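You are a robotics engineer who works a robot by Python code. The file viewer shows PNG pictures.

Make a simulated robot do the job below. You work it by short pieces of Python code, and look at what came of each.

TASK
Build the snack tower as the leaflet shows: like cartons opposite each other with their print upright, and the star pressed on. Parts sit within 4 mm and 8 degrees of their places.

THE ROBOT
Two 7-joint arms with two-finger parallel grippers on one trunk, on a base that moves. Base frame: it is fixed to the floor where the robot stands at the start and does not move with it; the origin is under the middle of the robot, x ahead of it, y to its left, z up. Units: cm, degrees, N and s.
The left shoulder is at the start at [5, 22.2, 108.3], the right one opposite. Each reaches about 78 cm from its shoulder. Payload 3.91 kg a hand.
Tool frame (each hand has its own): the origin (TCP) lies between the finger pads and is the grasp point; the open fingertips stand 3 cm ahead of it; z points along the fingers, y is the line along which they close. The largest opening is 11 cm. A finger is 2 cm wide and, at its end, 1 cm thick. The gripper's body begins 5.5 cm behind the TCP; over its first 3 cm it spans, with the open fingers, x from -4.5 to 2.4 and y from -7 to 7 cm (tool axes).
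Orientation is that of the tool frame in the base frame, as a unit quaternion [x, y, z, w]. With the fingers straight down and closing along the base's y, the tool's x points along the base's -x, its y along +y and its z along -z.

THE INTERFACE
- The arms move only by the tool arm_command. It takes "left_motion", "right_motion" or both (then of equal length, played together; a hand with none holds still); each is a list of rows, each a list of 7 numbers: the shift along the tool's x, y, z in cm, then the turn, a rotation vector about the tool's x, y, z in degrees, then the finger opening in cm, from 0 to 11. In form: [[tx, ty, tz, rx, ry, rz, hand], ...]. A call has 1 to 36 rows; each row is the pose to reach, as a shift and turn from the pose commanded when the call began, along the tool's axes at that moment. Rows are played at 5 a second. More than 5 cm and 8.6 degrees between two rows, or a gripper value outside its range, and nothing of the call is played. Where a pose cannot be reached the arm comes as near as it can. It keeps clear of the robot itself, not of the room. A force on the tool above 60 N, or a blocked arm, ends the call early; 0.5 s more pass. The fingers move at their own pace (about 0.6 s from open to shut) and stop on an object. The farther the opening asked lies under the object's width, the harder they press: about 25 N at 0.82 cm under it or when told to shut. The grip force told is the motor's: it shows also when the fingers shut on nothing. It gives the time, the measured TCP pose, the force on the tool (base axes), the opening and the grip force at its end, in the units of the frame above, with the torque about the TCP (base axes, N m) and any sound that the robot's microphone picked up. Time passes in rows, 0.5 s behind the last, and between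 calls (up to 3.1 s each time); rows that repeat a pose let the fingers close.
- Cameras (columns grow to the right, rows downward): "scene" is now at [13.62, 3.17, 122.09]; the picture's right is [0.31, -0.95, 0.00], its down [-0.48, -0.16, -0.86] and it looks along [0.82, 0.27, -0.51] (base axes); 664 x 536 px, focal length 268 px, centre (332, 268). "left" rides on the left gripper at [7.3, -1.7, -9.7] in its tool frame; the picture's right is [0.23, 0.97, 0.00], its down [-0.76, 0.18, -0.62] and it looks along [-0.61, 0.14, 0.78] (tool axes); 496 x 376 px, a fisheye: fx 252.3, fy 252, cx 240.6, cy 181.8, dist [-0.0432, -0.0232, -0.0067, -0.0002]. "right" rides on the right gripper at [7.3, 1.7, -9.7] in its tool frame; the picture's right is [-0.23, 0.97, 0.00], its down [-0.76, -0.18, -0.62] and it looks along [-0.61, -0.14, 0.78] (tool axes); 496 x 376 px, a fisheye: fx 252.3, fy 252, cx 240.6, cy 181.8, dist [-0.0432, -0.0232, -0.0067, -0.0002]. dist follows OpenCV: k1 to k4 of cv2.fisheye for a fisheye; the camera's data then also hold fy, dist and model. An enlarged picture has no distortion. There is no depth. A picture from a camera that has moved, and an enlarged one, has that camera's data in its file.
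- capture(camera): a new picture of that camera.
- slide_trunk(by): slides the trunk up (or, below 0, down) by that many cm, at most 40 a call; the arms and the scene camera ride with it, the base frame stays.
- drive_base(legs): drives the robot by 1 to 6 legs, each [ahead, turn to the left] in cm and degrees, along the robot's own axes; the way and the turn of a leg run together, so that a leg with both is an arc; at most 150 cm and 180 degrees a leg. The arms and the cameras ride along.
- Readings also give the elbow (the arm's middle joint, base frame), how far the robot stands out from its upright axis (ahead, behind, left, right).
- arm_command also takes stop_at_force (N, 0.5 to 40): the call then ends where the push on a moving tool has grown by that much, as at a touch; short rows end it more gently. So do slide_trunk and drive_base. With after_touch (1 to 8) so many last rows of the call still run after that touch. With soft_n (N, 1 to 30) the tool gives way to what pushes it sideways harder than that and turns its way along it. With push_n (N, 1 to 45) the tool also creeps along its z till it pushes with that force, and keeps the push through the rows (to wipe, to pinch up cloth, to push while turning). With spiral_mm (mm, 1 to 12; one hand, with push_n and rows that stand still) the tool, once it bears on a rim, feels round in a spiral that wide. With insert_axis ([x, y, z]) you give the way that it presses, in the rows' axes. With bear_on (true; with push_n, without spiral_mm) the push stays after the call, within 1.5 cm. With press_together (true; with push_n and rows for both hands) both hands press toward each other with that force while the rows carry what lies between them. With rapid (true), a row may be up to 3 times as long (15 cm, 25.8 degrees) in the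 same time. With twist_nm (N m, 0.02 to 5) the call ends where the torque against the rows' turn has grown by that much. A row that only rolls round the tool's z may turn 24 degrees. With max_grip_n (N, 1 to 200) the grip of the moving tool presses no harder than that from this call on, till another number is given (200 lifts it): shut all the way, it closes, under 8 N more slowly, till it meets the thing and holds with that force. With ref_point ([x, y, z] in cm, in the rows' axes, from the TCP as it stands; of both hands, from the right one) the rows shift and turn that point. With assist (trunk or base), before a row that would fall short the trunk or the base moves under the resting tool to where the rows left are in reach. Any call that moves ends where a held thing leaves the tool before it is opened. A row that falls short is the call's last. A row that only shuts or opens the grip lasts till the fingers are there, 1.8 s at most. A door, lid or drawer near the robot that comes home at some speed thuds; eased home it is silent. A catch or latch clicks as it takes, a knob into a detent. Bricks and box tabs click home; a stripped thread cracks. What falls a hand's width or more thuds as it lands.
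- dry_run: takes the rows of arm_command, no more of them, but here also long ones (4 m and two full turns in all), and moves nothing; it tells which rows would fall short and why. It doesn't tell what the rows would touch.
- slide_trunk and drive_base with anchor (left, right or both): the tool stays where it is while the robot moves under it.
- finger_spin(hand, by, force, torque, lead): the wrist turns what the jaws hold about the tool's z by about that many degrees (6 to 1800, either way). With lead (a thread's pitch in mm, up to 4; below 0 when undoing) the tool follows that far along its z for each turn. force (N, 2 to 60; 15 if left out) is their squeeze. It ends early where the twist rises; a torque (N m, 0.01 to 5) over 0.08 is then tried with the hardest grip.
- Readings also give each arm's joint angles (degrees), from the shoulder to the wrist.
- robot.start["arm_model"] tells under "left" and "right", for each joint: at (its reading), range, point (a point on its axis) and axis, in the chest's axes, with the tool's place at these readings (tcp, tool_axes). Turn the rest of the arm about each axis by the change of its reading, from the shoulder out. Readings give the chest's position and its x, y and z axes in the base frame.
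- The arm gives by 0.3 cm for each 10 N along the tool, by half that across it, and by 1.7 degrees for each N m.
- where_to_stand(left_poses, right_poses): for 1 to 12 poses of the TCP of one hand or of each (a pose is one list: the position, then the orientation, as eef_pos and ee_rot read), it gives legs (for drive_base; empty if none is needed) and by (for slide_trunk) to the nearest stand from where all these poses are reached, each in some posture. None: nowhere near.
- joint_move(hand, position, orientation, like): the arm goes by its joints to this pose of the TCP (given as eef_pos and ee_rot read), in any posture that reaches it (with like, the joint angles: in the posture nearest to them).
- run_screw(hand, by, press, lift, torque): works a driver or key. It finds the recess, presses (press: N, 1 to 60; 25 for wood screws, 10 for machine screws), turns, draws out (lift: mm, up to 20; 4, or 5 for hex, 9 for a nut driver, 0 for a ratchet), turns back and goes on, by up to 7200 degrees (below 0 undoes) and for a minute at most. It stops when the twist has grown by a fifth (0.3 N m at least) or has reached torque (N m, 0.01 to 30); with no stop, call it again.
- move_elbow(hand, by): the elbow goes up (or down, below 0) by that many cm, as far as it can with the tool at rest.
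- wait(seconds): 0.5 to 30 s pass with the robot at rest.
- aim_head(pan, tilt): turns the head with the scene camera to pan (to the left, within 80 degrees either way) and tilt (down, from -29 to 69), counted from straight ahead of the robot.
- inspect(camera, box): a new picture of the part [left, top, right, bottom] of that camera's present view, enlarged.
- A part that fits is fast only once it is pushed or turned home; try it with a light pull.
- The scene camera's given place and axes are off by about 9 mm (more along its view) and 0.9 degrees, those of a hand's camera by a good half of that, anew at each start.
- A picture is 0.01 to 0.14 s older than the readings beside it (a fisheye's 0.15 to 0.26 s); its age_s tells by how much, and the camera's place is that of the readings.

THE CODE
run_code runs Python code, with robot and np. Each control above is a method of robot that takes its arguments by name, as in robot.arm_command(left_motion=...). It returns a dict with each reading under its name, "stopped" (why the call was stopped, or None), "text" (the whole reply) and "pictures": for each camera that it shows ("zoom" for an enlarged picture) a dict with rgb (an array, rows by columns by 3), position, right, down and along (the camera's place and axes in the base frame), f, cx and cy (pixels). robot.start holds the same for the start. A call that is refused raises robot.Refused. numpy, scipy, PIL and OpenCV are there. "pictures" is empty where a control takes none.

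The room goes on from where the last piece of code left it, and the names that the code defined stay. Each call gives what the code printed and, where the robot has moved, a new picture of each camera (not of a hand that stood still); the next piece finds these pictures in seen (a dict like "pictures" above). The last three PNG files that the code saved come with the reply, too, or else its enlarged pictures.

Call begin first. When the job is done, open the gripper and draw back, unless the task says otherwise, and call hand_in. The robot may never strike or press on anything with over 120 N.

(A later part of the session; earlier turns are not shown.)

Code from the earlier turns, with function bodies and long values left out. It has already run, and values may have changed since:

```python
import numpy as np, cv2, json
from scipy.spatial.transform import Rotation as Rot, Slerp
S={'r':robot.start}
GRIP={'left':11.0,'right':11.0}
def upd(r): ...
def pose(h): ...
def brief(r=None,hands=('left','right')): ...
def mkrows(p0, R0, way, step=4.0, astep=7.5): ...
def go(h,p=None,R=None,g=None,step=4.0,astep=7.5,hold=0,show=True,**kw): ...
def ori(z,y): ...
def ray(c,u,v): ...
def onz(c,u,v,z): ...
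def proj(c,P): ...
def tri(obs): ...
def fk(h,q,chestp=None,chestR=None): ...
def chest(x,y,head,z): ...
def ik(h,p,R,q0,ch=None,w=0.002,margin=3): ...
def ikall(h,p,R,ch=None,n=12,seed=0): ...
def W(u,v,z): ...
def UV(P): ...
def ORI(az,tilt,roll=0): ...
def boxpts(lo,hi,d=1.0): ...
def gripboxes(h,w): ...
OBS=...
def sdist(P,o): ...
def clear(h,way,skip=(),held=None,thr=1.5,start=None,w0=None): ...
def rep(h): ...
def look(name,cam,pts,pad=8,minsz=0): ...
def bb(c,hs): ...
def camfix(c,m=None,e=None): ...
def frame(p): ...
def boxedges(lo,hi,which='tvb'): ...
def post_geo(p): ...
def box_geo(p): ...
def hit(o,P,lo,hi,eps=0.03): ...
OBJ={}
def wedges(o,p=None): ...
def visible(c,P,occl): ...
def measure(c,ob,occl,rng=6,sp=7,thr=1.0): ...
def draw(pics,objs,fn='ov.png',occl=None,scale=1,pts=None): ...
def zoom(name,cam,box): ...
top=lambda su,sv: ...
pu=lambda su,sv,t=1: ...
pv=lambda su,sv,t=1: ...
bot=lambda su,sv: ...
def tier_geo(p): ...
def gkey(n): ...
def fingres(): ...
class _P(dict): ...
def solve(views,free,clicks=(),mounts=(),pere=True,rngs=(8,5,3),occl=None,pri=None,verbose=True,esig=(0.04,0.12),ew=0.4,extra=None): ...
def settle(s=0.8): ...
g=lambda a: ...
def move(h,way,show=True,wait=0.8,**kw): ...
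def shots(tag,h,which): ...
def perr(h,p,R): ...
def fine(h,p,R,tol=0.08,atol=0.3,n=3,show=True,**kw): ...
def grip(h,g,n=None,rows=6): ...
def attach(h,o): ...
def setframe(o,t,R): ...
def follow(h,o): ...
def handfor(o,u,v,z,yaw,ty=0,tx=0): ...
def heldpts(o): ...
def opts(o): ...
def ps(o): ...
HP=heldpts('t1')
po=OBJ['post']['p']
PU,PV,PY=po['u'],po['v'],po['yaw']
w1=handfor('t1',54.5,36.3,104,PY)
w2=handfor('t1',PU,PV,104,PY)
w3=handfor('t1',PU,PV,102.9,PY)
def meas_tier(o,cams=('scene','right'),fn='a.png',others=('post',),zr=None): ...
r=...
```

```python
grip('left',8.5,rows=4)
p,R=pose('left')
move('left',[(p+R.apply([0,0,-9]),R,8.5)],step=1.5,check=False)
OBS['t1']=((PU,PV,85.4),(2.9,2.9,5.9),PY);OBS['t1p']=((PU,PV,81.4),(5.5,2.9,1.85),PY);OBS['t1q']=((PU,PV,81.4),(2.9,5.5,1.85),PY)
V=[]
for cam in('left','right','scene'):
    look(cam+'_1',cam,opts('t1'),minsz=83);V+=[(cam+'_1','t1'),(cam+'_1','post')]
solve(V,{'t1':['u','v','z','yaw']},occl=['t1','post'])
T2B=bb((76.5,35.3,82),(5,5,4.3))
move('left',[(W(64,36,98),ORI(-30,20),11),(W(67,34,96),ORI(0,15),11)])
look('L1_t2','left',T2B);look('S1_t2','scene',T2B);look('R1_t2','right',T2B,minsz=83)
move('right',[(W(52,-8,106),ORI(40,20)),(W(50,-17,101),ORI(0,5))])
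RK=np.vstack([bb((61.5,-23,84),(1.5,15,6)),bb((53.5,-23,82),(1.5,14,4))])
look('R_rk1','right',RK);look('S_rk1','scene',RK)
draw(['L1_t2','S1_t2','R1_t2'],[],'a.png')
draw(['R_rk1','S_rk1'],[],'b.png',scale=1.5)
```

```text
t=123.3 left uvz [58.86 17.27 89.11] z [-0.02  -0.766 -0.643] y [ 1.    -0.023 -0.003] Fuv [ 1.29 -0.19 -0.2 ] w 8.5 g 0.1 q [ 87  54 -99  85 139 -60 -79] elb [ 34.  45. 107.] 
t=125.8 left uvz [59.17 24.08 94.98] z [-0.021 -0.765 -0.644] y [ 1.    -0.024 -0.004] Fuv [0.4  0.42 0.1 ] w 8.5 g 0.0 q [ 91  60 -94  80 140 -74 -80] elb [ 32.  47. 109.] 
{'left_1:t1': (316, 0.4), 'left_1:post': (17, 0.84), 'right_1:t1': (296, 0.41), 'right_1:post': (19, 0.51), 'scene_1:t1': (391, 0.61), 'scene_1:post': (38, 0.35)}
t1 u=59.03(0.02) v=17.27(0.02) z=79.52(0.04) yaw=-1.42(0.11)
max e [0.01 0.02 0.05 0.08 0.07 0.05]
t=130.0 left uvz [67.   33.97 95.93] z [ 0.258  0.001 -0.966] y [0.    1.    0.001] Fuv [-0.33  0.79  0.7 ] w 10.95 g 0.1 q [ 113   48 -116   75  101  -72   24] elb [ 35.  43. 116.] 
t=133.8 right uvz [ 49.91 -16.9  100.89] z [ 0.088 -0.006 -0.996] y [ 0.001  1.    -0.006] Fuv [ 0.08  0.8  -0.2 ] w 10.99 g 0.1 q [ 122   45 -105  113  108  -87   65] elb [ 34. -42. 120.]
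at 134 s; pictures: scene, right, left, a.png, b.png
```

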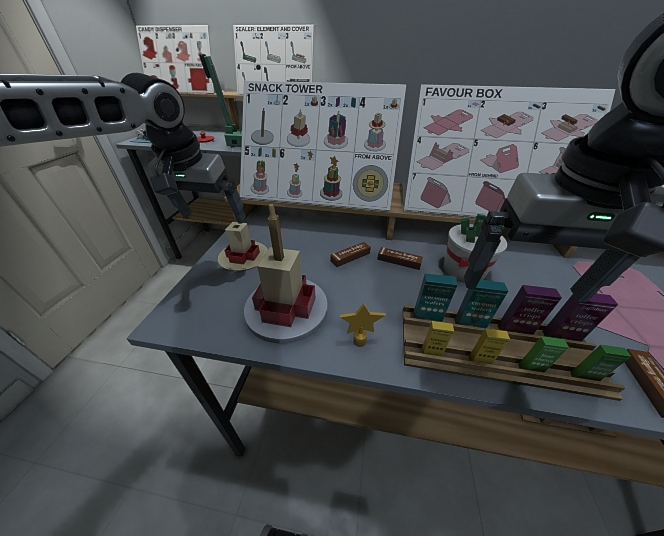

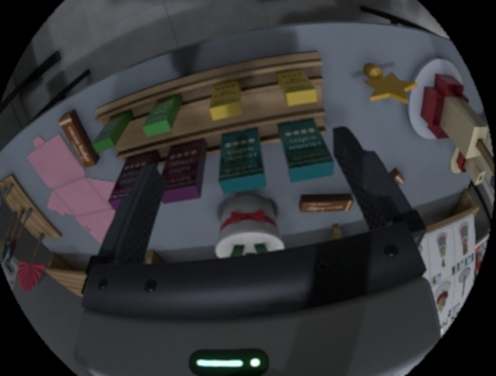

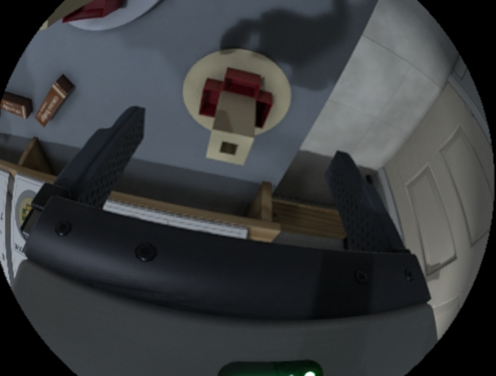

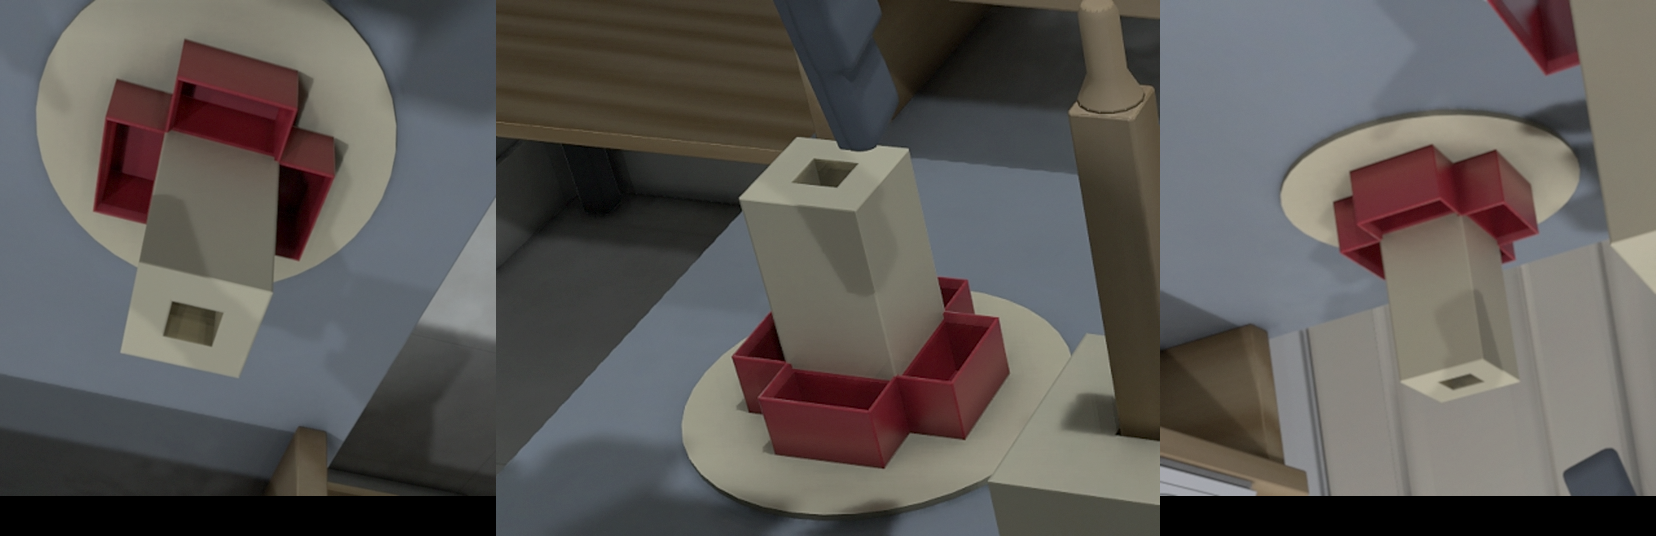

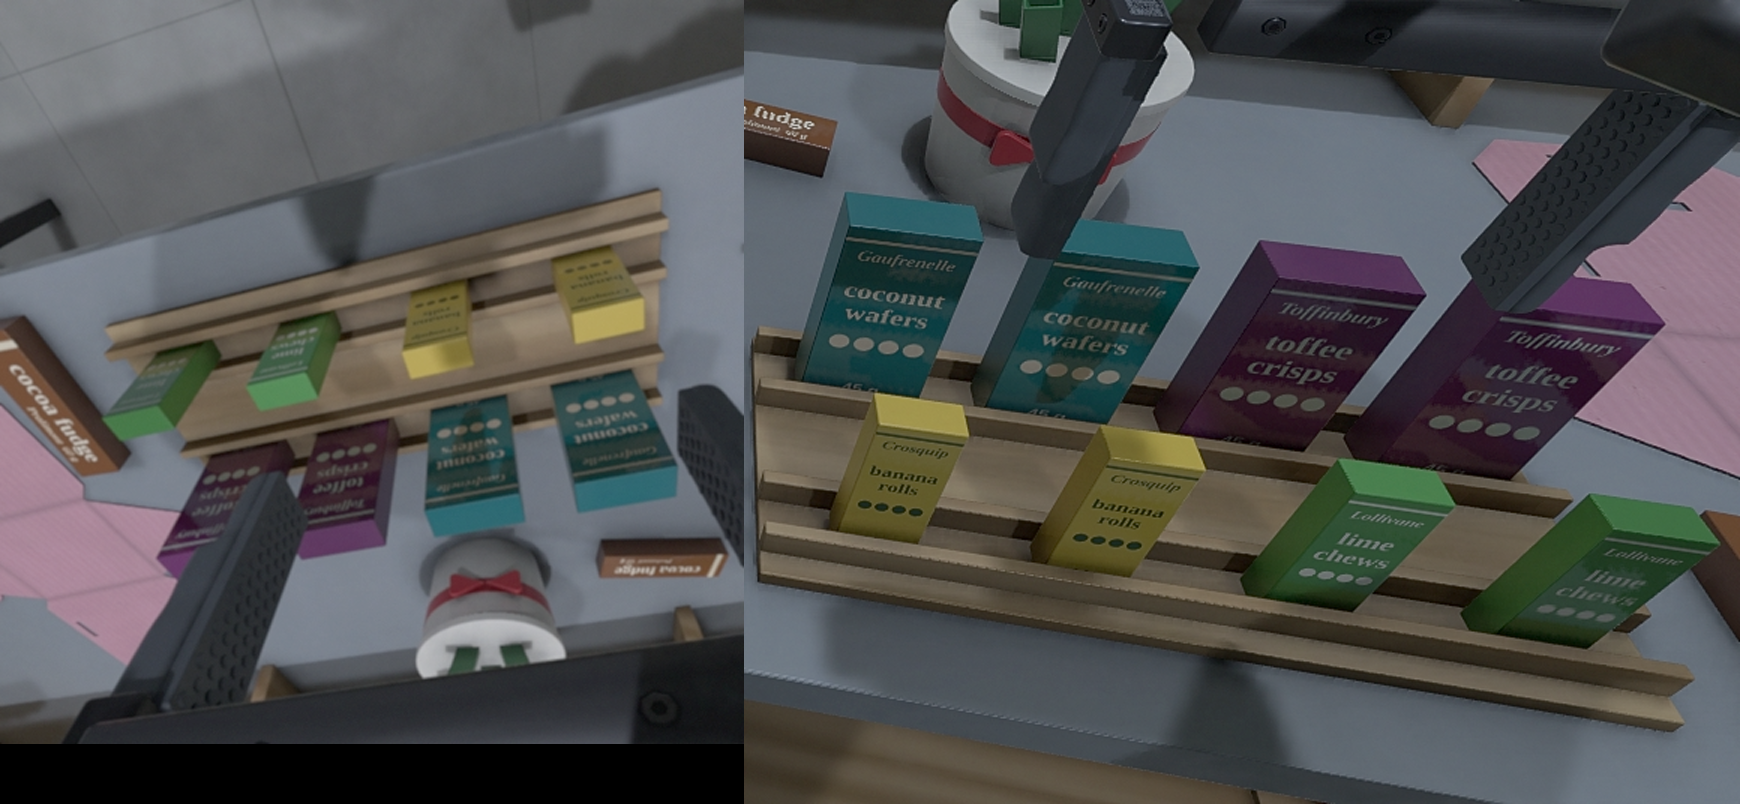

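```python
move('right',[(W(53,-30,100),ORI(0,5))])
look('R_rk2','right',RK,pad=0);look('S_rk2','scene',RK)
look('R_rk3','right',np.vstack([bb((61.5,-31,84),(1.5,7,6)),bb((53.5,-31,82),(1.5,6,4))]))
look('S_rk3','scene',np.vstack([bb((61.5,-15,84),(1.5,7,6)),bb((53.5,-15,82),(1.5,6,4))]))
for i,v in enumerate([-11.2,-19.2,-27.2,-35.2]):
    OBJ['big%d'%i]=dict(geo=box_geo,p=dict(u=61.3,v=v,z=89.5,yaw=0,t=2.2,w=5.2,H=11))
    OBJ['sm%d'%i]=dict(geo=box_geo,p=dict(u=53.3,v=v,z=86,yaw=0,t=1.6,w=3.2,H=7.5))
cn={'FL':(-1,1),'FR':(-1,-1),'BR':(1,-1),'BL':(1,1)}
cc_=lambda k:(lambda p:(cn[k][0]*p['t']/2,cn[k][1]*p['w']/2,0))
SC={'big0':dict(FL=(847,225),FR=(984,241),BR=(974,205),BL=(846,193)),'big1':dict(FR=(1199,268),BR=(1184,232)),'big2':dict(FL=(1274,276),FR=(1426,294),BR=(1402,257),BL=(1261,241)),'big3':dict(FR=(1665,325),BR=(1630,284)),
'sm0':dict(FL=(876,425),FR=(968,435),BR=(962,404),BL=(874,394)),'sm1':dict(FL=(1109,458),FR=(1205,470),BR=(1194,436),BL=(1100,426)),'sm2':dict(FL=(1353,493),FR=(1453,505),BR=(1435,470),BL=(1339,459)),'sm3':dict(FL=(1614,530),FR=(1719,542),BR=(1692,505),BL=(1590,494))}
RC={'big0':dict(FL=(678,464),FR=(574,483),BL=(676,497),BR=(579,514)),'big1':dict(FL=(523,492),FR=(425,509),BL=(524,522),BR=(432,537)),'big2':dict(FL=(385,517),BL=(387,544)),'big3':dict(FR=(158,555)),
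'sm0':dict(FL=(643,297),FR=(569,311),BL=(643,329),BR=(574,343)),'sm1':dict(FL=(470,336),FR=(404,351),BL=(473,365),BR=(410,378)),'sm2':dict(FL=(308,373),FR=(247,385),BL=(318,398),BR=(260,410)),'sm3':dict(FL=(162,406),FR=(105,418),BL=(175,429),BR=(121,440))}
ck=[('S_rk1',o,cc_(k),(np.array(v)-[744,0])/1.5) for o in SC for k,v in SC[o].items()]+[('R_rk1',o,cc_(k),np.array(v)/1.5) for o in RC for k,v in RC[o].items()]
CT=list(SC)
def same():
    return np.array([(OBJ[g+str(i)]['p'][k]-OBJ[g+'0']['p'][k])/0.01 for g in('big','sm') for i in(1,2,3) for k in('t','w','z')])
FC_={o:['u','v','z','yaw','t','w'] for o in CT}
solve([],FC_,ck,rngs=(0,),extra=same,verbose=False)
V=[(n,o) for n in('S_rk1','S_rk2','S_rk3','R_rk1','R_rk2','R_rk3') for o in CT]
solve(V,FC_,ck,rngs=(5,3),extra=same,occl=CT)
draw(['S_rk2','R_rk3'],CT,'a.png',scale=1.5)
OBJ['t2']=dict(geo=tier_geo,p=dict(u=76.5,v=35.3,z=78,yaw=0,a=1.9,H=8.2,hh=.75,pw=1.9,pr=3.9,ph=2.6,zb=.3))
pu2=lambda su,sv:(lambda p:(su*p['pr'],sv*p['pw'],p['zb']))
C2={'L1_t2':[(top(-1,-1),138,262),(top(-1,1),273,292),(top(1,1),238,377),(top(1,-1),121,352),(pu(-1,-1),177,81),(pu(-1,1),298,108),(pv(-1,-1),107,117),(pv(1,-1),94,210),(pv(-1,1),335,173),(pu2(-1,-1),185,40)],
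'S1_t2':[(top(-1,1),244,200),(top(-1,-1),360,210),(top(1,-1),412,149),(top(1,1),302,137),(pu(-1,1),262,398),(pu(-1,-1),375,411),(pv(1,-1),503,318),(pu2(-1,1),279,454),(pu2(-1,-1),388,467)],
'R1_t2':[(top(1,-1),240,382),(top(-1,-1),323,361),(top(-1,1),360,381),(top(1,1),282,403)]}
ck=[(n,'t2',f,np.array([a,b])) for n in C2 for f,a,b in C2[n]]
F2={'t2':['u','v','yaw','a','H','pw','pr','ph','zb']}
solve([],F2,ck,rngs=(0,),verbose=False)
solve([(n,'t2') for n in C2],F2,ck,rngs=(4,3))
draw(list(C2),['t2'],'b.png')
```

```text
t=135.8 right uvz [ 53.31 -30.1  100.14] z [ 0.089  0.004 -0.996] y [0.    1.    0.004] Fuv [-0.36 -0.22 -0.1 ] w 10.99 g 0.1 q [ 120   62 -107  105  102  -91   41] elb [ 29. -48. 116.] 
{'S_rk1:big0': (80, 0.13), 'S_rk1:big1': (71, 0.2), 'S_rk1:big2': (93, 0.28), 'S_rk1:big3': (72, 0.25), 'S_rk1:sm0': (55, 0.29), 'S_rk1:sm1': (60, 0.27), 'S_rk1:sm2': (67, 0.32), 'S_rk1:sm3': (76, 0.3), 'S_rk2:big0': (80, 0.27), 'S_rk2:big1': (85, 0.22), 'S_rk2:big2': (93, 0.35), 'S_rk2:big3': (101, 0.21), 'S_rk2:sm0': (54, 0.31), 'S_rk2:sm1': (60, 0.22), 'S_rk2:sm2': (67, 0.35), 'S_rk2:sm3': (75, 0.28), 'S_rk3:big0': (129, 0.27), 'S_rk3:big1': (137, 0.27), 'S_rk3:big2': (76, 0.33), 'S_rk3:sm0': (89, 0.39), 'S_rk3:sm1': (99, 0.28), 'S_rk3:sm2': (21, 0.24), 'R_rk1:big0': (53, 0.35), 'R_rk1:big1': (51, 0.28), 'R_rk1:big2': (41, 0.3), 'R_rk1:big3': (20, 0.21), 'R_rk1:sm0': (32, 0.22), 'R_rk1:sm1': (32, 0.63), 'R_rk1:sm2': (33, 0.39), 'R_rk1:sm3': (37, 0.55), 'R_rk2:big0': (59, 0.16), 'R_rk2:big1': (31, 0.29), 'R_rk2:big2': (36, 0.22), 'R_rk2:big3': (41, 0.22), 'R_rk2:sm0': (43, 0.24), 'R_rk2:sm1': (33, 0.18), 'R_rk2:sm2': (26, 0.2), 'R_rk2:sm3': (26, 0.18), 'R_rk3:big1': (30, 0.59), 'R_rk3:big2': (80, 0.32), 'R_rk3:big3': (97, 0.29), 'R_rk3:sm1': (16, 0.46), 'R_rk3:sm2': (61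, 0.44), 'R_rk3:sm3': (61, 0.2), 'click:S_rk1': [1.4, 0.8, 1.3, 1.2, 0.3, 0.8, 2.9, 1.2, 0.3, 1.7, 0.8, 0.4, 1.8, 1.3, 0.9, 0.8, 1.3, 0.5, 1.6, 0.7, 2.1, 2.1, 0.6, 0.8, 0.4, 1.9, 1.4, 0.9], 'click:R_rk1': [0.8, 0.6, 0.7, 1.3, 2.2, 0.7, 1.2, 1.7, 7.4, 0.9, 2.1, 0.7, 2.8, 0.5, 0.8, 1.8, 1.2, 1.0, 1.1, 1.6, 0.8, 0.5, 0.9, 2.7, 1.2, 0.5, 0.9]}
big0 u=60.58(0.06) v=-11.04(0.04) z=89.52(0.06) yaw=-0.58(0.41) t=2.13(0.02) w=5.15(0.01)
big1 u=60.54(0.06) v=-19.03(0.04) z=89.52(0.06) yaw=-0.98(0.38) t=2.13(0.02) w=5.15(0.02)
big2 u=60.47(0.06) v=-27.01(0.05) z=89.52(0.06) yaw=-0.90(0.34) t=2.13(0.02) w=5.15(0.02)
big3 u=60.41(0.07) v=-34.98(0.06) z=89.52(0.06) yaw=0.00(0.37) t=2.13(0.02) w=5.15(0.02)
sm0 u=52.58(0.05) v=-11.00(0.04) z=86.74(0.06) yaw=-0.56(0.61) t=1.46(0.01) w=3.14(0.01)
sm1 u=52.52(0.05) v=-18.98(0.04) z=86.74(0.06) yaw=0.21(0.48) t=1.46(0.01) w=3.14(0.01)
sm2 u=52.48(0.05) v=-26.97(0.05) z=86.74(0.06) yaw=0.36(0.49) t=1.46(0.01) w=3.14(0.02)
sm3 u=52.43(0.05) v=-34.94(0.06) z=86.74(0.06) yaw=-0.01(0.46) t=1.46(0.01) w=3.14(0.02)
max e [0.01 0.01 0.04 0.07 0.08 0.03]
{'L1_t2:t2': (290, 0.4), 'S1_t2:t2': (292, 0.52), 'R1_t2:t2': (222, 0.51), 'click:L1_t2': [1.0, 0.8, 1.2, 0.8, 3.2, 2.7, 1.1, 2.0, 4.0, 0.9], 'click:S1_t2': [1.8, 1.5, 0.7, 1.3, 1.1, 1.4, 1.8, 0.8, 1.4], 'click:R1_t2': [0.6, 1.2, 1.0, 0.8]}
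t2 u=74.97(0.07) v=33.98(0.06) yaw=-0.58(0.14) a=1.90(0.01) H=8.79(0.06) pw=1.89(0.01) pr=3.80(0.01) ph=2.63(0.07) zb=0.30(0.07)
max e [0.01 0.02 0.01 0.12 0.07 0.02]
at 136 s; pictures: scene, right, a.png, b.png
```

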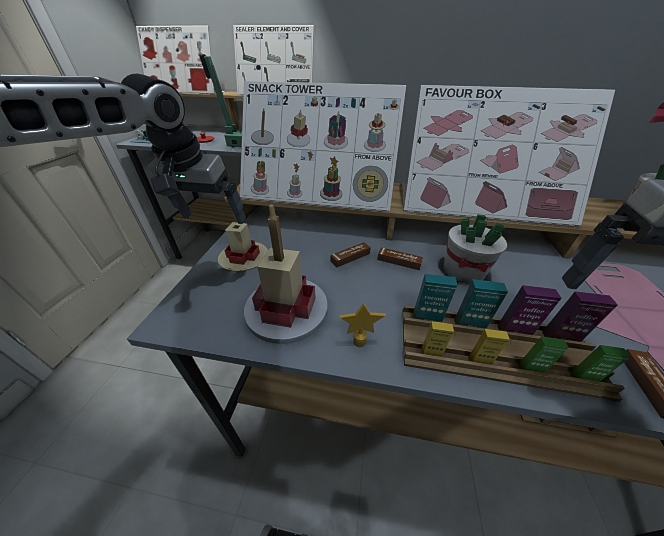

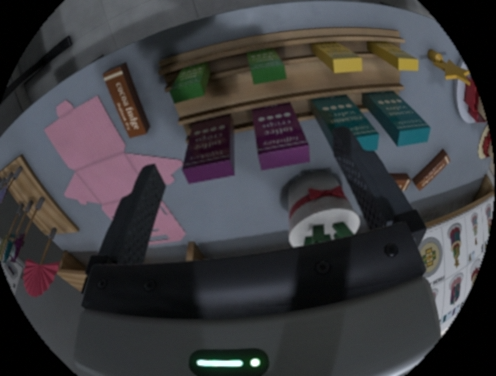

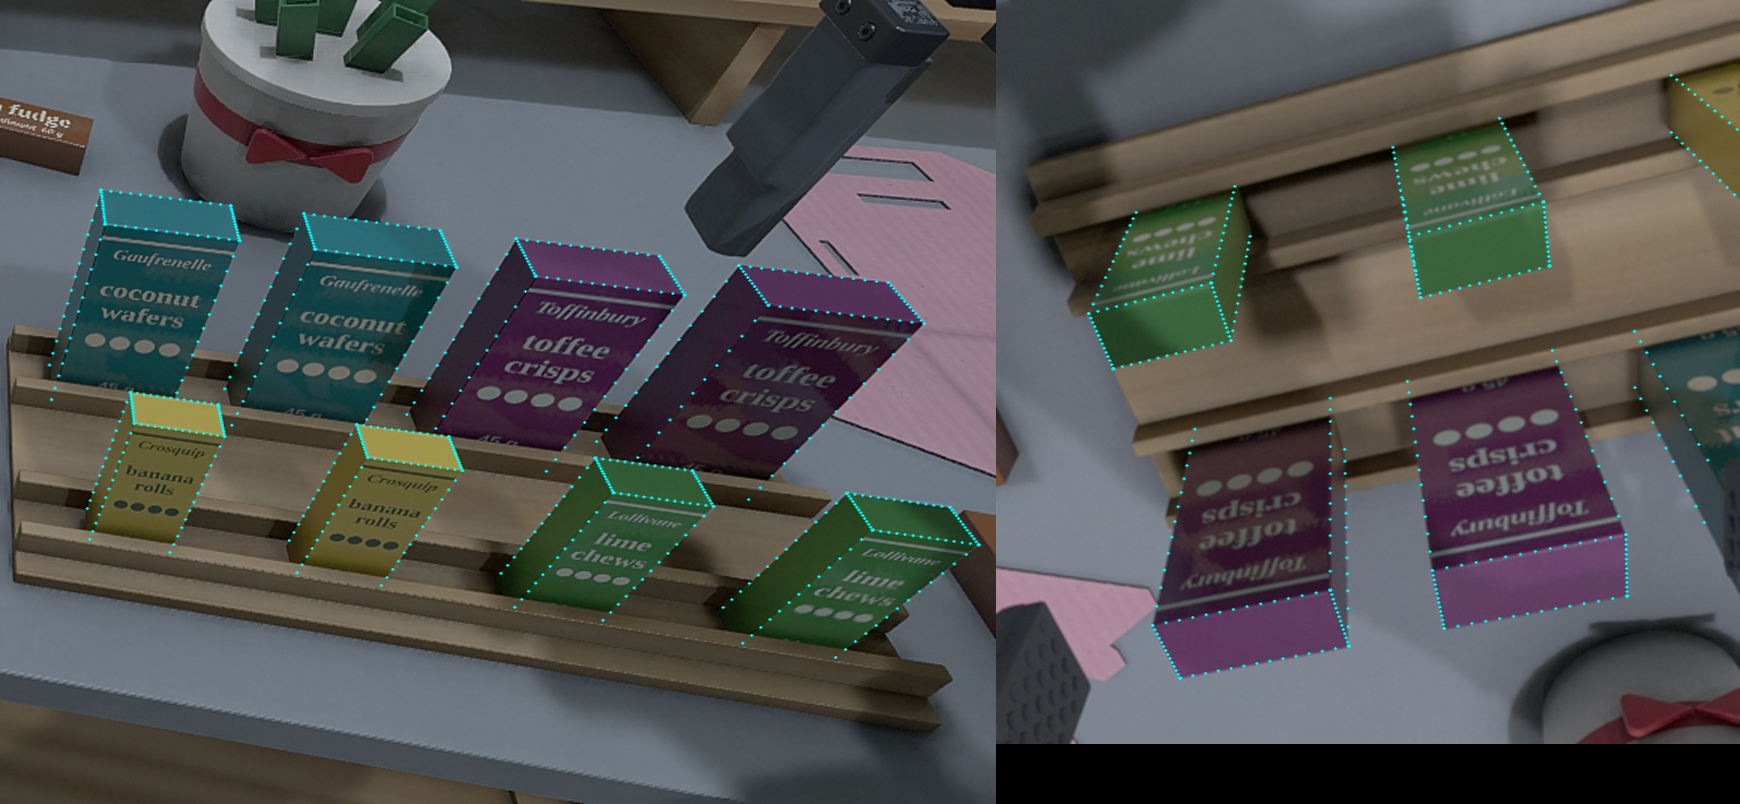

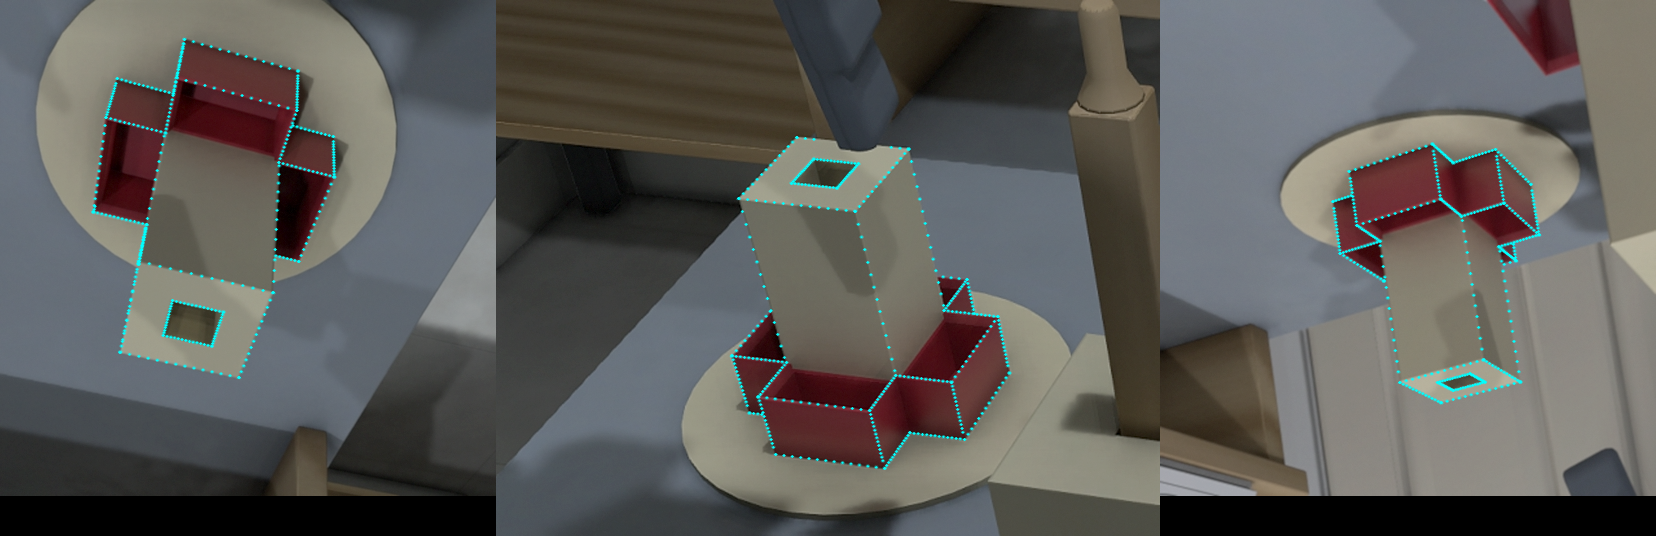

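```python
for o in CT:
    p=OBJ[o]['p'];p['H']=11.0 if 'big' in o else 8.2;p['yaw']=-0.4
def obsbox(o):
    p=OBJ[o]['p'];OBS[o]=((p['u'],p['v'],p['z']-p['H']/2),(p['t']/2,p['w']/2,p['H']/2),p['yaw'])
for o in CT: obsbox(o)
OBS['t2']=((74.97,33.98,82.4),(1.9,1.9,4.4),0);OBS['t2p']=((74.97,33.98,79.3),(3.8,3.8,1.3),0)
OBS['star']=((53.5,1.3,83.7),(1.3,4.2,5.7),0);OBS['rack']=((56.5,-23,78.8),(6.5,17,.8),0)
def grasp(o,off=0.9,dz=0.0,lean=15,up=0):
    t,Rm=frame(OBJ[o]['p']);return t+Rm@np.array([-off,0,dz+up]),ORI(OBJ[o]['p']['yaw'],lean)
def pocket(tier,phi,dr=0,dt=0):
    T=OBJ[tier]['p'];r=(T['a']+T['pr']-.15)/2+dr;a=np.radians(phi+T['yaw'])
    return T['u']+r*np.cos(a)-dt*np.sin(a),T['v']+r*np.sin(a)+dt*np.cos(a)
def virt(o,**kw):
    p,R=grasp(o,**kw);t,Rm=frame(OBJ[o]['p']);OBJ[o]['hand']=(R.inv().apply(t-p),R.inv()*Rot.from_matrix(Rm))
def dry(h,way):
    p0,R0=pose(h);rows=mkrows(p0,R0,[(w[0],w[1],GRIP[h]) for w in way],step=30,astep=50);return robot.dry_run(**{h+'_motion':rows})['text']
move('right',[(W(54,-40,104),ORI(45,20))])
o='big0';virt(o);TY=OBJ['t1']['p']['yaw']
way=[(W(62,33,110),ORI(0,15)),grasp(o,up=19),grasp(o,up=5),grasp(o),grasp(o,up=15),handfor(o,66,3,104.5,-90),handfor(o,*pocket('t1',0,3),104.5,-179.9+TY),handfor(o,*pocket('t1',0,3),96,-179.9+TY),handfor(o,*pocket('t1',0),96,-180+TY),handfor(o,*pocket('t1',0),90.8,-180+TY)]
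print(dry('left',way))
```

```text
t=138.4 right uvz [ 53.76 -39.81 103.89] z [ 0.24   0.236 -0.942] y [-0.704  0.71  -0.001] Fuv [ 0.41  0.01 -1.1 ] w 10.99 g 0.1 q [118  76 -99  94 107 -91 -26] elb [ 23. -51. 113.] 
left hand would fall short: row 10, 11, 12, 13 (row 10: joint 3, 6 at its end (1 is at the shoulder); short by 0.5 cm and 20.0 degrees; another posture of the arm reaches the last pose; with assist the robot looks for a place from which the rows are in reach)
at 138 s; pictures: scene, right
```

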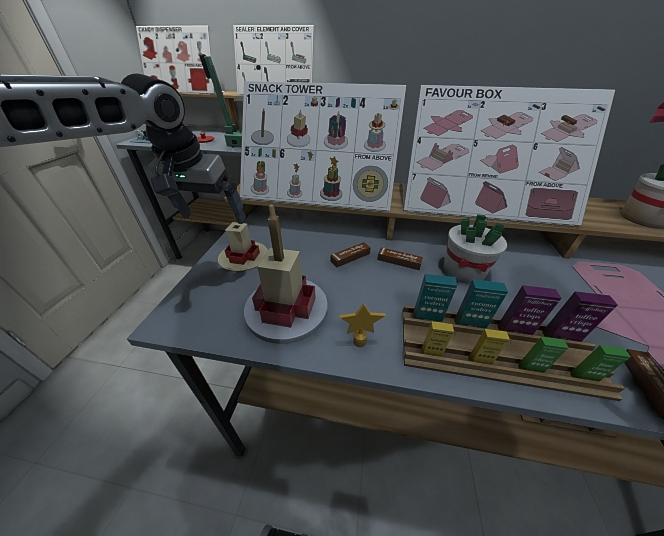

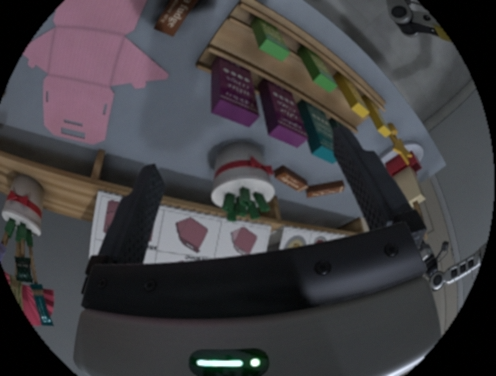

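```python
ch0=(np.array(S['r']['chest position']),np.array(S['r']['chest axes']).T)
def track(h,way,dz=0,q=None,ch=None,pr=True):
    ch=ch or (np.array(S['r']['chest position'])+[0,0,dz],np.array(S['r']['chest axes']).T)
    q=np.array(S['r'][h+'_joint angles']) if q is None else q;pp,RR,_=fk(h,q,*ch);RR=Rot.from_matrix(RR)
    for w in way:
        p,R=w[:2];dv=(RR.inv()*R).as_rotvec();n=max(1,int(max(np.linalg.norm(p-pp)/8,np.degrees(np.linalg.norm(dv))/25)));em=0
        for i in range(1,n+1):
            q,e=ik(h,pp+(p-pp)*i/n,RR*Rot.from_rotvec(dv*i/n),q,ch);em=max(em,e)
        pp,RR=p,R;pts=fk(h,q,*ch)[2]
        if pr: print(UV(p).round(1),'err %.2f'%em,q.round().astype(int),'elb',UV(pts[3]).round(),'wr',UV(pts[5]).round())
    return q
way=[(W(62,33,110),ORI(0,15)),grasp(o,up=19),grasp(o,up=5),grasp(o),grasp(o,up=14),handfor(o,60,3,104,-90),handfor(o,64.5,7,103,-179.9+TY),handfor(o,64.5,8,97,-179.9+TY),handfor(o,*pocket('t1',0,1.2),96.5,-179.9+TY),handfor(o,*pocket('t1',0),96,-180+TY),handfor(o,*pocket('t1',0),90.8,-180+TY),handfor(o,*pocket('t1',0,1),96,-180+TY)]
for dz in(0,7,12):
    print(dz);track('left',way,dz)
```

```text
0
[ 62.  33. 110.] err 0.00 [ 129   50 -111   79  105  -90   26] elb [ 31.  44. 121.] wr [ 57.  33. 128.]
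[ 59.7 -11.  108.5] err 0.00 [119 -13 -99  49 109 -90  61] elb [ 40.  13. 122.] wr [ 55. -11. 127.]
[ 59.7 -11.   94.5] err 0.00 [ 108  -10 -108   63  101  -75   71] elb [ 43.  15. 117.] wr [ 55. -11. 113.]
[ 59.7 -11.   89.5] err 0.00 [ 103  -11 -110   64   97  -71   74] elb [ 43.  15. 114.] wr [ 55. -11. 108.]
[ 59.7 -11.  103.5] err 0.00 [ 115  -11 -101   56  105  -85   66] elb [ 41.  14. 120.] wr [ 55. -11. 122.]
[ 60.    3.9 104. ] err 0.00 [105  21 -87  75 110 -89 -34] elb [ 42.  31. 116.] wr [ 60.   9. 122.]
[ 65.4   7.  103. ] err 0.14 [ 107  -10 -131   12  141 -112 -160] elb [ 43.  15. 116.] wr [ 70.   7. 121.]
[65.4  8.  97. ] err 0.00 [ 107   -3 -131   30  141 -100 -155] elb [ 44.  19. 116.] wr [ 70.   8. 115.]
[65.3 17.1 96.5] err 0.00 [ 111   11 -133   44  138  -95 -160] elb [ 43.  26. 118.] wr [ 70.  17. 115.]
[64.1 17.1 96. ] err 0.00 [ 113   13 -134   51  138  -92 -157] elb [ 42.  28. 119.] wr [ 69.  17. 114.]
[64.1 17.1 90.8] err 0.00 [ 109   13 -135   53  136  -86 -157] elb [ 43.  28. 117.] wr [ 69.  17. 109.]
[65.1 17.1 96. ] err 0.00 [ 111   11 -133   46  138  -94 -159] elb [ 43.  27. 118.] wr [ 70.  17. 114.]
7
[ 62.  33. 110.] err 0.00 [ 123   55 -113   87  101  -82   29] elb [ 31.  45. 125.] wr [ 57.  33. 128.]
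[ 59.7 -11.  108.5] err 0.00 [ 115  -11 -105   59  107  -81   67] elb [ 41.  15. 127.] wr [ 55. -11. 127.]
[ 59.7 -11.   94.5] err 0.00 [ 102  -12 -114   64   99  -67   74] elb [ 43.  14. 121.] wr [ 55. -11. 113.]
[ 59.7 -11.   89.5] err 0.00 [  96  -13 -117   61   95  -64   75] elb [ 43.  14. 118.] wr [ 55. -11. 108.]
[ 59.7 -11.  103.5] err 0.00 [ 110  -10 -107   62  103  -77   70] elb [ 42.  15. 125.] wr [ 55. -11. 122.]
[ 60.    3.9 104. ] err 0.00 [102  23 -95  80 109 -79 -34] elb [ 43.  32. 121.] wr [ 60.   9. 122.]
[ 65.4   7.  103. ] err 0.00 [  97   -1  -95   29  105 -107 -150] elb [ 44.  20. 119.] wr [ 70.   7. 121.]
[65.4  8.  97. ] err 0.00 [  92    2  -96   34  104 -101 -149] elb [ 45.  21. 116.] wr [ 70.   8. 115.]
[65.3 17.1 96.5] err 0.00 [  92   17  -97   46  103 -100 -152] elb [ 44.  29. 116.] wr [ 70.  17. 115.]
[64.1 17.1 96. ] err 0.00 [  92   20  -97   53  103  -99 -149] elb [ 44.  31. 116.] wr [ 69.  17. 114.]
[64.1 17.1 90.8] err 0.00 [  87   19  -98   51  101  -94 -150] elb [ 44.  30. 114.] wr [ 69.  17. 109.]
[65.1 17.1 96. ] err 0.00 [  91   18  -97   47  102  -99 -152] elb [ 44.  29. 116.] wr [ 70.  17. 114.]
12
[ 62.  33. 110.] err 0.00 [ 119   56 -116   90   98  -76   31] elb [ 31.  46. 128.] wr [ 57.  33. 128.]
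[ 59.7 -11.  108.5] err 0.00 [ 109  -10 -106   62  101  -78   70] elb [ 42.  15. 130.] wr [ 55. -11. 127.]
[ 59.7 -11.   94.5] err 0.00 [  95  -12 -115   61   92  -65   75] elb [ 44.  14. 122.] wr [ 55. -11. 113.]
[ 59.7 -11.   89.5] err 0.00 [  89  -14 -118   57   88  -62   75] elb [ 43.  13. 119.] wr [ 55. -11. 108.]
[ 59.7 -11.  103.5] err 0.00 [ 104  -10 -107   64   96  -74   73] elb [ 43.  15. 127.] wr [ 55. -11. 122.]
[ 60.    3.9 104. ] err 0.00 [ 97  23 -96  81 105 -75 -34] elb [ 43.  32. 124.] wr [ 60.   9. 122.]
[ 65.4   7.  103. ] err 0.00 [  93    0  -96   32  104 -102 -149] elb [ 45.  20. 122.] wr [ 70.   7. 121.]
[65.4  8.  97. ] err 0.00 [  87    1  -98   32  102  -96 -151] elb [ 45.  21. 119.] wr [ 70.   8. 115.]
[65.3 17.1 96.5] err 0.00 [  87   16  -98   44  101  -95 -153] elb [ 44.  29. 119.] wr [ 70.  17. 115.]
[64.1 17.1 96. ] err 0.00 [  87   20  -98   51  101  -94 -150] elb [ 44.  30. 119.] wr [ 69.  17. 114.]
[64.1 17.1 90.8] err 0.00 [  82   17  -99   46   99  -89 -153] elb [ 44.  29. 116.] wr [ 69.  17. 109.]
[65.1 17.1 96. ] err 0.00 [  87   17  -98   45  101  -95 -153] elb [ 44.  29. 119.] wr [ 70.  17. 114.]
at 138 s; pictures: none, as the robot has not moved
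```

```python
upd(robot.slide_trunk(by=9));settle()
print(dry('left',way))
move('right',[(W(53,-40,102),ORI(55,25))])
move('left',[(W(56,30,112),ORI(0,15)),(*grasp(o,up=22),8)])
move('left',[(*grasp(o,up=5),6.6)],step=3)
def meas_carton(o,cams,others=(),keys=('u','v','yaw'),fn='a.png',extra_pts=None,rngs=(8,5,3),occl=(),pad=8,pri=None):
    V=[];names=[]
    for cam in cams:
        n=cam+'_m';P=opts(o) if extra_pts is None else np.vstack([opts(o),extra_pts])
        look(n,cam,P,minsz=83,pad=pad);V+=[(n,o)]+[(n,k) for k in others];names.append(n)
    solve(V,{o:list(keys)},occl=[o,*others,*occl],rngs=rngs,pri=pri)
    draw(names,[o,*others],fn,occl=[o,*others,*occl])
meas_carton(o,('left','right','scene'),occl=[k for k in CT if k!=o])
```

```text
left hand would fall short: row 10, 11, 12, 13, 14, 15 (row 10: joint 3, 7 at its end (1 is at the shoulder); short by 0.2 cm and 32.0 degrees; another posture of the arm reaches the last pose; with assist the robot looks for a place from which the rows are in reach)
t=142.8 right uvz [ 53.06 -39.93 102.02] z [ 0.241  0.351 -0.905] y [-0.824  0.567  0.001] Fuv [-0.13  0.34 -0.4 ] w 10.99 g 0.1 q [ 107   84 -106   98  109  -72  -44] elb [ 20. -52. 119.] 
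t=147.1 left uvz [ 59.61 -10.88 111.33] z [ 0.257 -0.002 -0.966] y [ 0.007  1.    -0.001] Fuv [ 0.88 -0.2  -0.4 ] w 7.99 g 0.1 q [ 116  -11 -105   58  108  -82   66] elb [ 41.  15. 130.] 
t=149.5 left uvz [ 59.86 -10.86  94.53] z [ 0.255 -0.002 -0.967] y [ 0.007  1.    -0.   ] Fuv [-0.36 -0.22 -0.4 ] w 6.6 g 0.1 q [ 100  -12 -116   62   98  -66   74] elb [ 43.  14. 122.] 
{'left_m:big0': (119, 0.78), 'right_m:big0': (114, 0.31), 'scene_m:big0': (153, 0.3)}
big0 u=60.59(0.05) v=-11.18(0.05) yaw=-0.78(0.21)
max e [0.01 0.02 0.03 0.04 0.08 0.03]
at 149 s; pictures: scene, right, left, a.png
```

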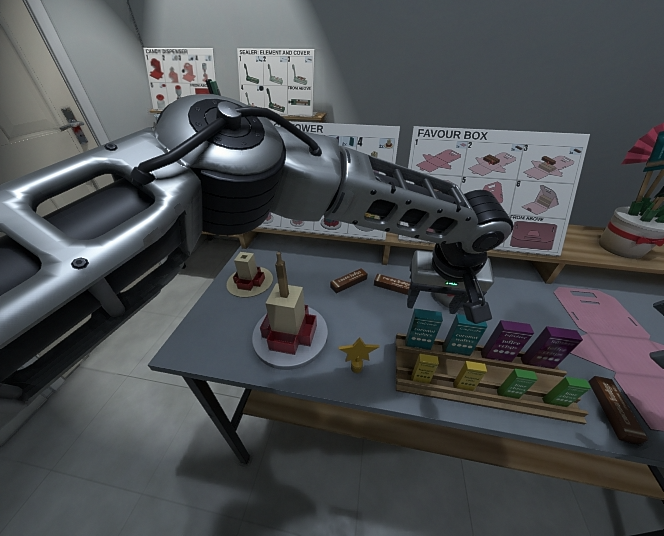

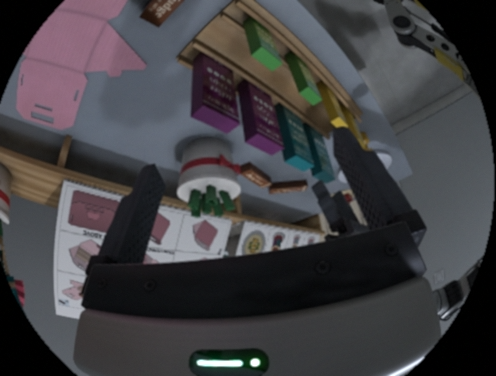

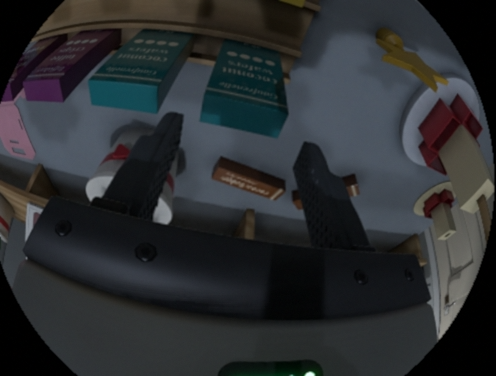

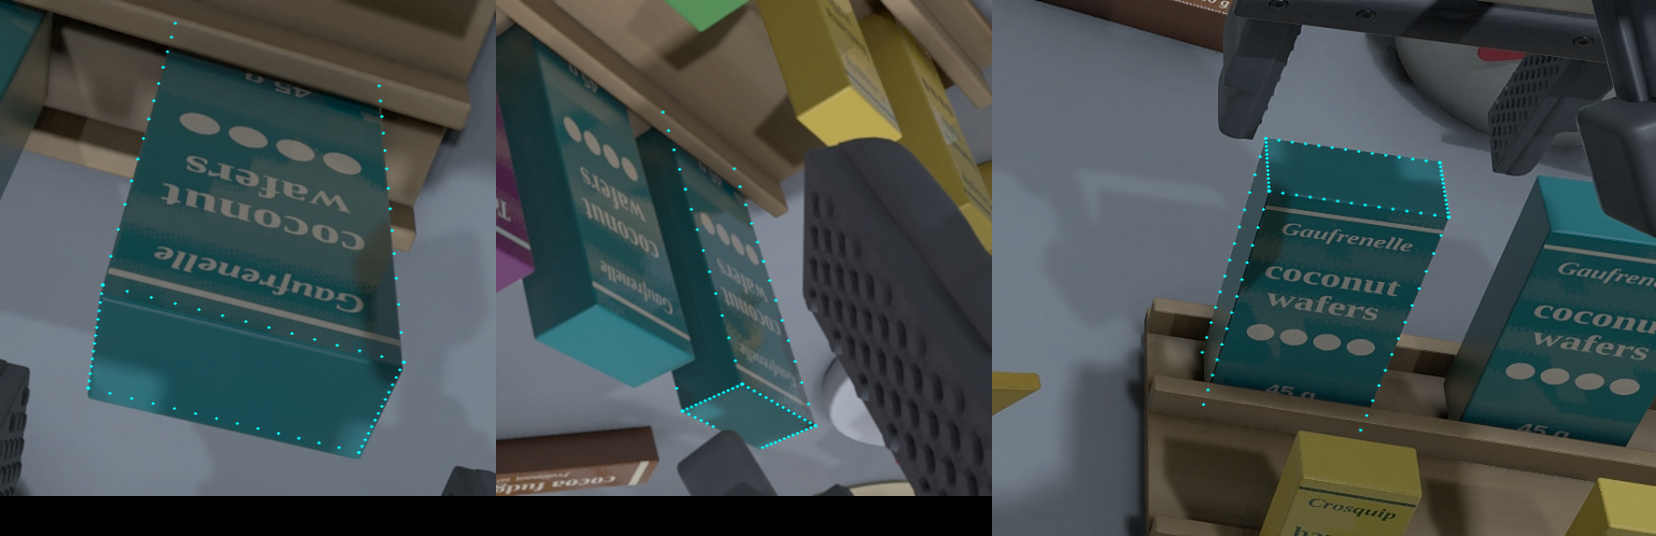

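```python
V=[(n,'big0') for n in('left_m','right_m','scene_m','S_rk3','R_rk1')]
solve(V,{'big0':['u','v','z','yaw','t','w']},occl=CT,rngs=(14,8,4,3))
draw(['left_m','right_m','scene_m'],['big0'],'a.png',occl=CT)
virt(o)
tail=[handfor(o,*pocket('t1',0,1.2),96.5,-179.9+TY),handfor(o,*pocket('t1',0),96,-180+TY),handfor(o,*pocket('t1',0),90.8,-180+TY)]
print(dry('left',[grasp(o,up=14),handfor(o,60,3,104,-90),handfor(o,64.5,7,103,-179.9+TY),handfor(o,64.5,8,97,-179.9+TY)]+tail))
print(dry('left',[grasp(o,up=14),handfor(o,60,3,104,-90),handfor(o,65,7,98,-120),handfor(o,66,15,97,-150)]+tail))
print(dry('left',[grasp(o,up=14),handfor(o,60,3,115,-45),handfor(o,60,28,115,-90),handfor(o,63,28,98,-130),handfor(o,64.5,25,97,-179.9)]+tail))
```

```text
{'left_m:big0': (185, 0.29), 'right_m:big0': (115, 0.3), 'scene_m:big0': (153, 0.3), 'S_rk3:big0': (128, 0.28), 'R_rk1:big0': (54, 0.17)}
big0 u=60.67(0.05) v=-11.13(0.04) z=89.54(0.05) yaw=-0.50(0.17) t=2.15(0.01) w=5.17(0.02)
max e [0.04 0.04 0.01 0.1  0.1  0.06]
left hand would fall short: row 5, 6, 7, 8, 9 (row 5: joint 3, 7 at its end (1 is at the shoulder); short by 0.2 cm and 32.0 degrees; another posture of the arm reaches the last pose; with assist the robot looks for a place from which the rows are in reach)
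left hand would fall short: row 6, 7, 8 (row 6: joint 3, 7 at its end (1 is at the shoulder); short by 0.3 cm and 28.0 degrees; another posture of the arm reaches the last pose; with assist the robot looks for a place from which the rows are in reach)
left hand would fall short: row 6, 7, 8 (row 6: joint 3, 7 at its end (1 is at the shoulder); short by 0.7 cm and 28.0 degrees; another posture of the arm reaches the last pose; with assist the robot looks for a place from which the rows are in reach)
at 149 s; pictures: scene, a.png
```

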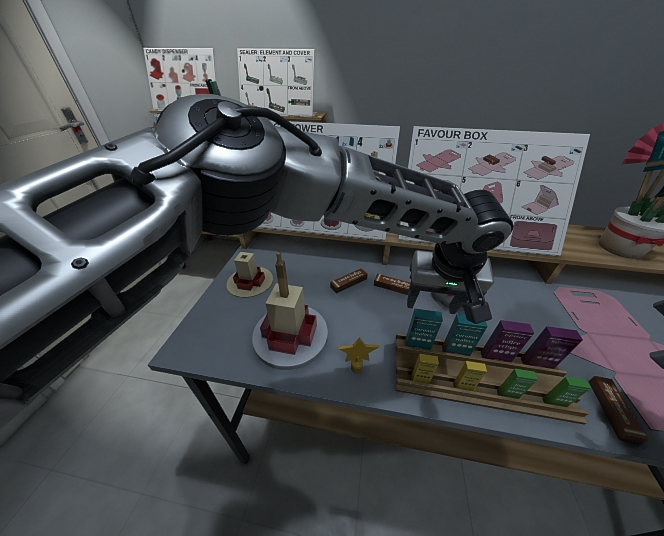

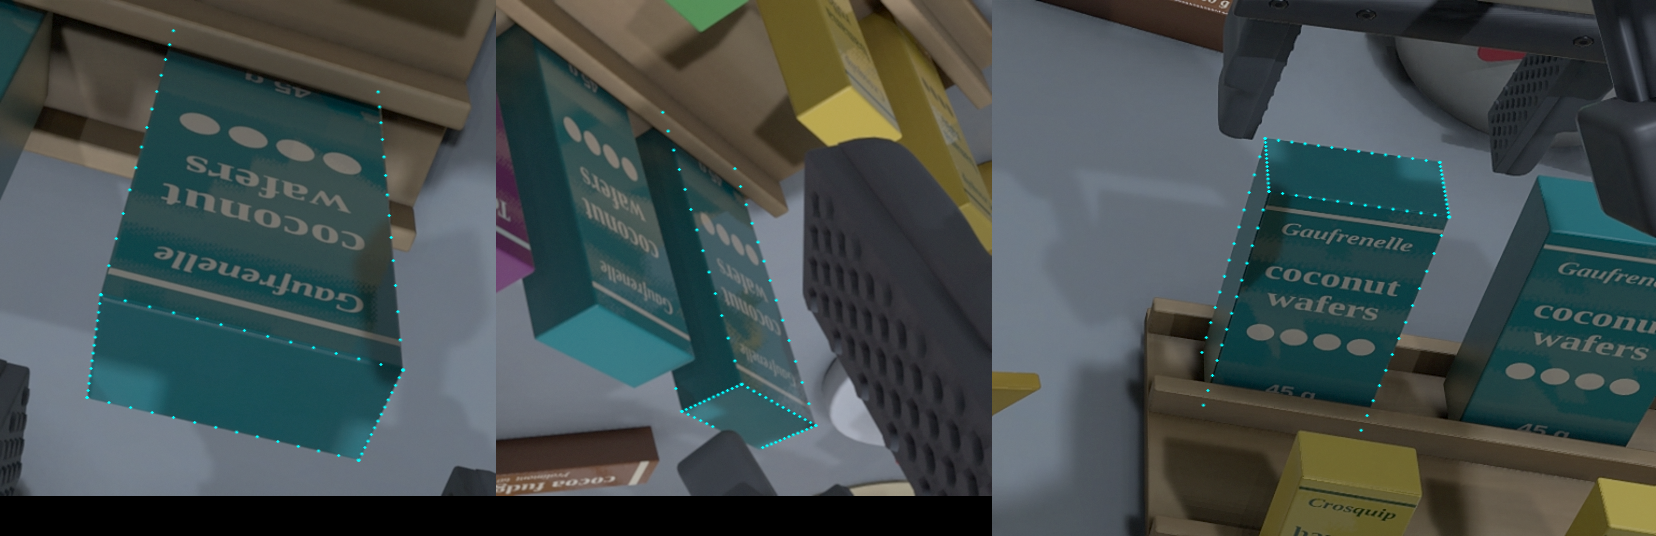

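```python
def flipq(q):
    q2=np.array(q,float);q2[4]+=180 if q2[4]<0 else -180;q2[5]*=-1;q2[6]+=180 if q2[6]<0 else -180;return q2
def flip(h):
    q=np.array(S['r'][h+'_joint angles']);q2=flipq(q);print(q,q2)
    P=np.array([UV(fk(h,q+(q2-q)*s)[0]) for s in np.linspace(0,1,9)]);print('swing',P.min(0),P.max(0))
    assert P[:,2].min()>108
    p,R=pose(h);upd(robot.joint_move(hand=h,position=p.tolist(),orientation=R.as_quat().tolist(),like=q2.tolist()));settle();rep(h)
move('left',[grasp(o,up=17),(W(60,-7,114),ORI(-40,60))])
flip('left')
way=[grasp(o,up=17),grasp(o,up=5),grasp(o),grasp(o,up=14),handfor(o,60,3,104,90),handfor(o,64.5,7,103,179.9+TY),handfor(o,64.5,8,97,179.9+TY)]+tail
print(dry('left',way));track('left',way)
```

```text
t=153.1 left uvz [ 59.93  -7.19 114.13] z [ 0.667 -0.556 -0.496] y [0.641 0.768 0.001] Fuv [-0.53 -0.08 -0.7 ] w 6.6 g 0.0 q [ 121   19 -112  108   51  -37   81] elb [ 40.  30. 132.] 
[ 121.    18.9 -112.5  107.6   51.3  -37.3   80.8] [ 121.    18.9 -112.5  107.6 -128.7   37.3  -99.2]
swing [ 50.29 -14.47 111.93] [ 59.85  -7.31 119.76]
t=158.5 left uvz [ 59.85  -7.18 114.22] z [ 0.667 -0.557 -0.495] y [ 0.641  0.767 -0.   ] Fuv [1.32 0.82 0.1 ] w 6.6 g 0.0 q [ 120   20 -111  108 -128   38 -100] elb [ 40.  30. 131.] 
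left hand would fall short: row 9, 10, 11, 12, 13 (row 9: joint 7 at its end (1 is at the shoulder); short by 1.5 cm and 127.0 degrees; another posture of the arm reaches the last pose; with assist the robot looks for a place from which the rows are in reach)
[ 59.8 -11.1 106.5] err 0.00 [ 109  -10 -103   61  -80   80 -110] elb [ 43.  15. 126.] wr [ 55. -11. 125.]
[ 59.8 -11.1  94.5] err 0.00 [  97  -11 -111   63  -88   69 -105] elb [ 44.  14. 120.] wr [ 55. -11. 113.]
[ 59.8 -11.1  89.5] err 0.00 [  91  -12 -113   60  -93   66 -105] elb [ 44.  14. 117.] wr [ 55. -11. 108.]
[ 59.8 -11.1 103.5] err 0.00 [ 105  -10 -103   63  -84   79 -109] elb [ 43.  15. 124.] wr [ 55. -11. 122.]
[ 60.    2.1 104. ] err 0.00 [ 108    1 -111   64  -72   93  -31] elb [ 43.  21. 126.] wr [ 60.  -3. 122.]
[ 65.4   7.  103. ] err 0.00 [ 100   -1 -113   31  -58  100   28] elb [ 44.  19. 122.] wr [ 70.   7. 121.]
[65.4  8.  97. ] err 0.00 [  95    1 -115   34  -59   94   28] elb [ 45.  21. 119.] wr [ 70.   8. 115.]
[65.3 17.1 96.5] err 0.00 [  97   15 -116   46  -61   91   25] elb [ 44.  28. 120.] wr [ 70.  17. 115.]
[64.1 17.1 96. ] err 0.00 [  98   18 -117   52  -61   89   28] elb [ 44.  30. 121.] wr [ 69.  17. 114.]
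[64.1 17.1 90.8] err 0.00 [  92   16 -118   49  -63   85   26] elb [ 44.  29. 118.] wr [ 69.  17. 109.]
at 158 s; pictures: scene, left
```

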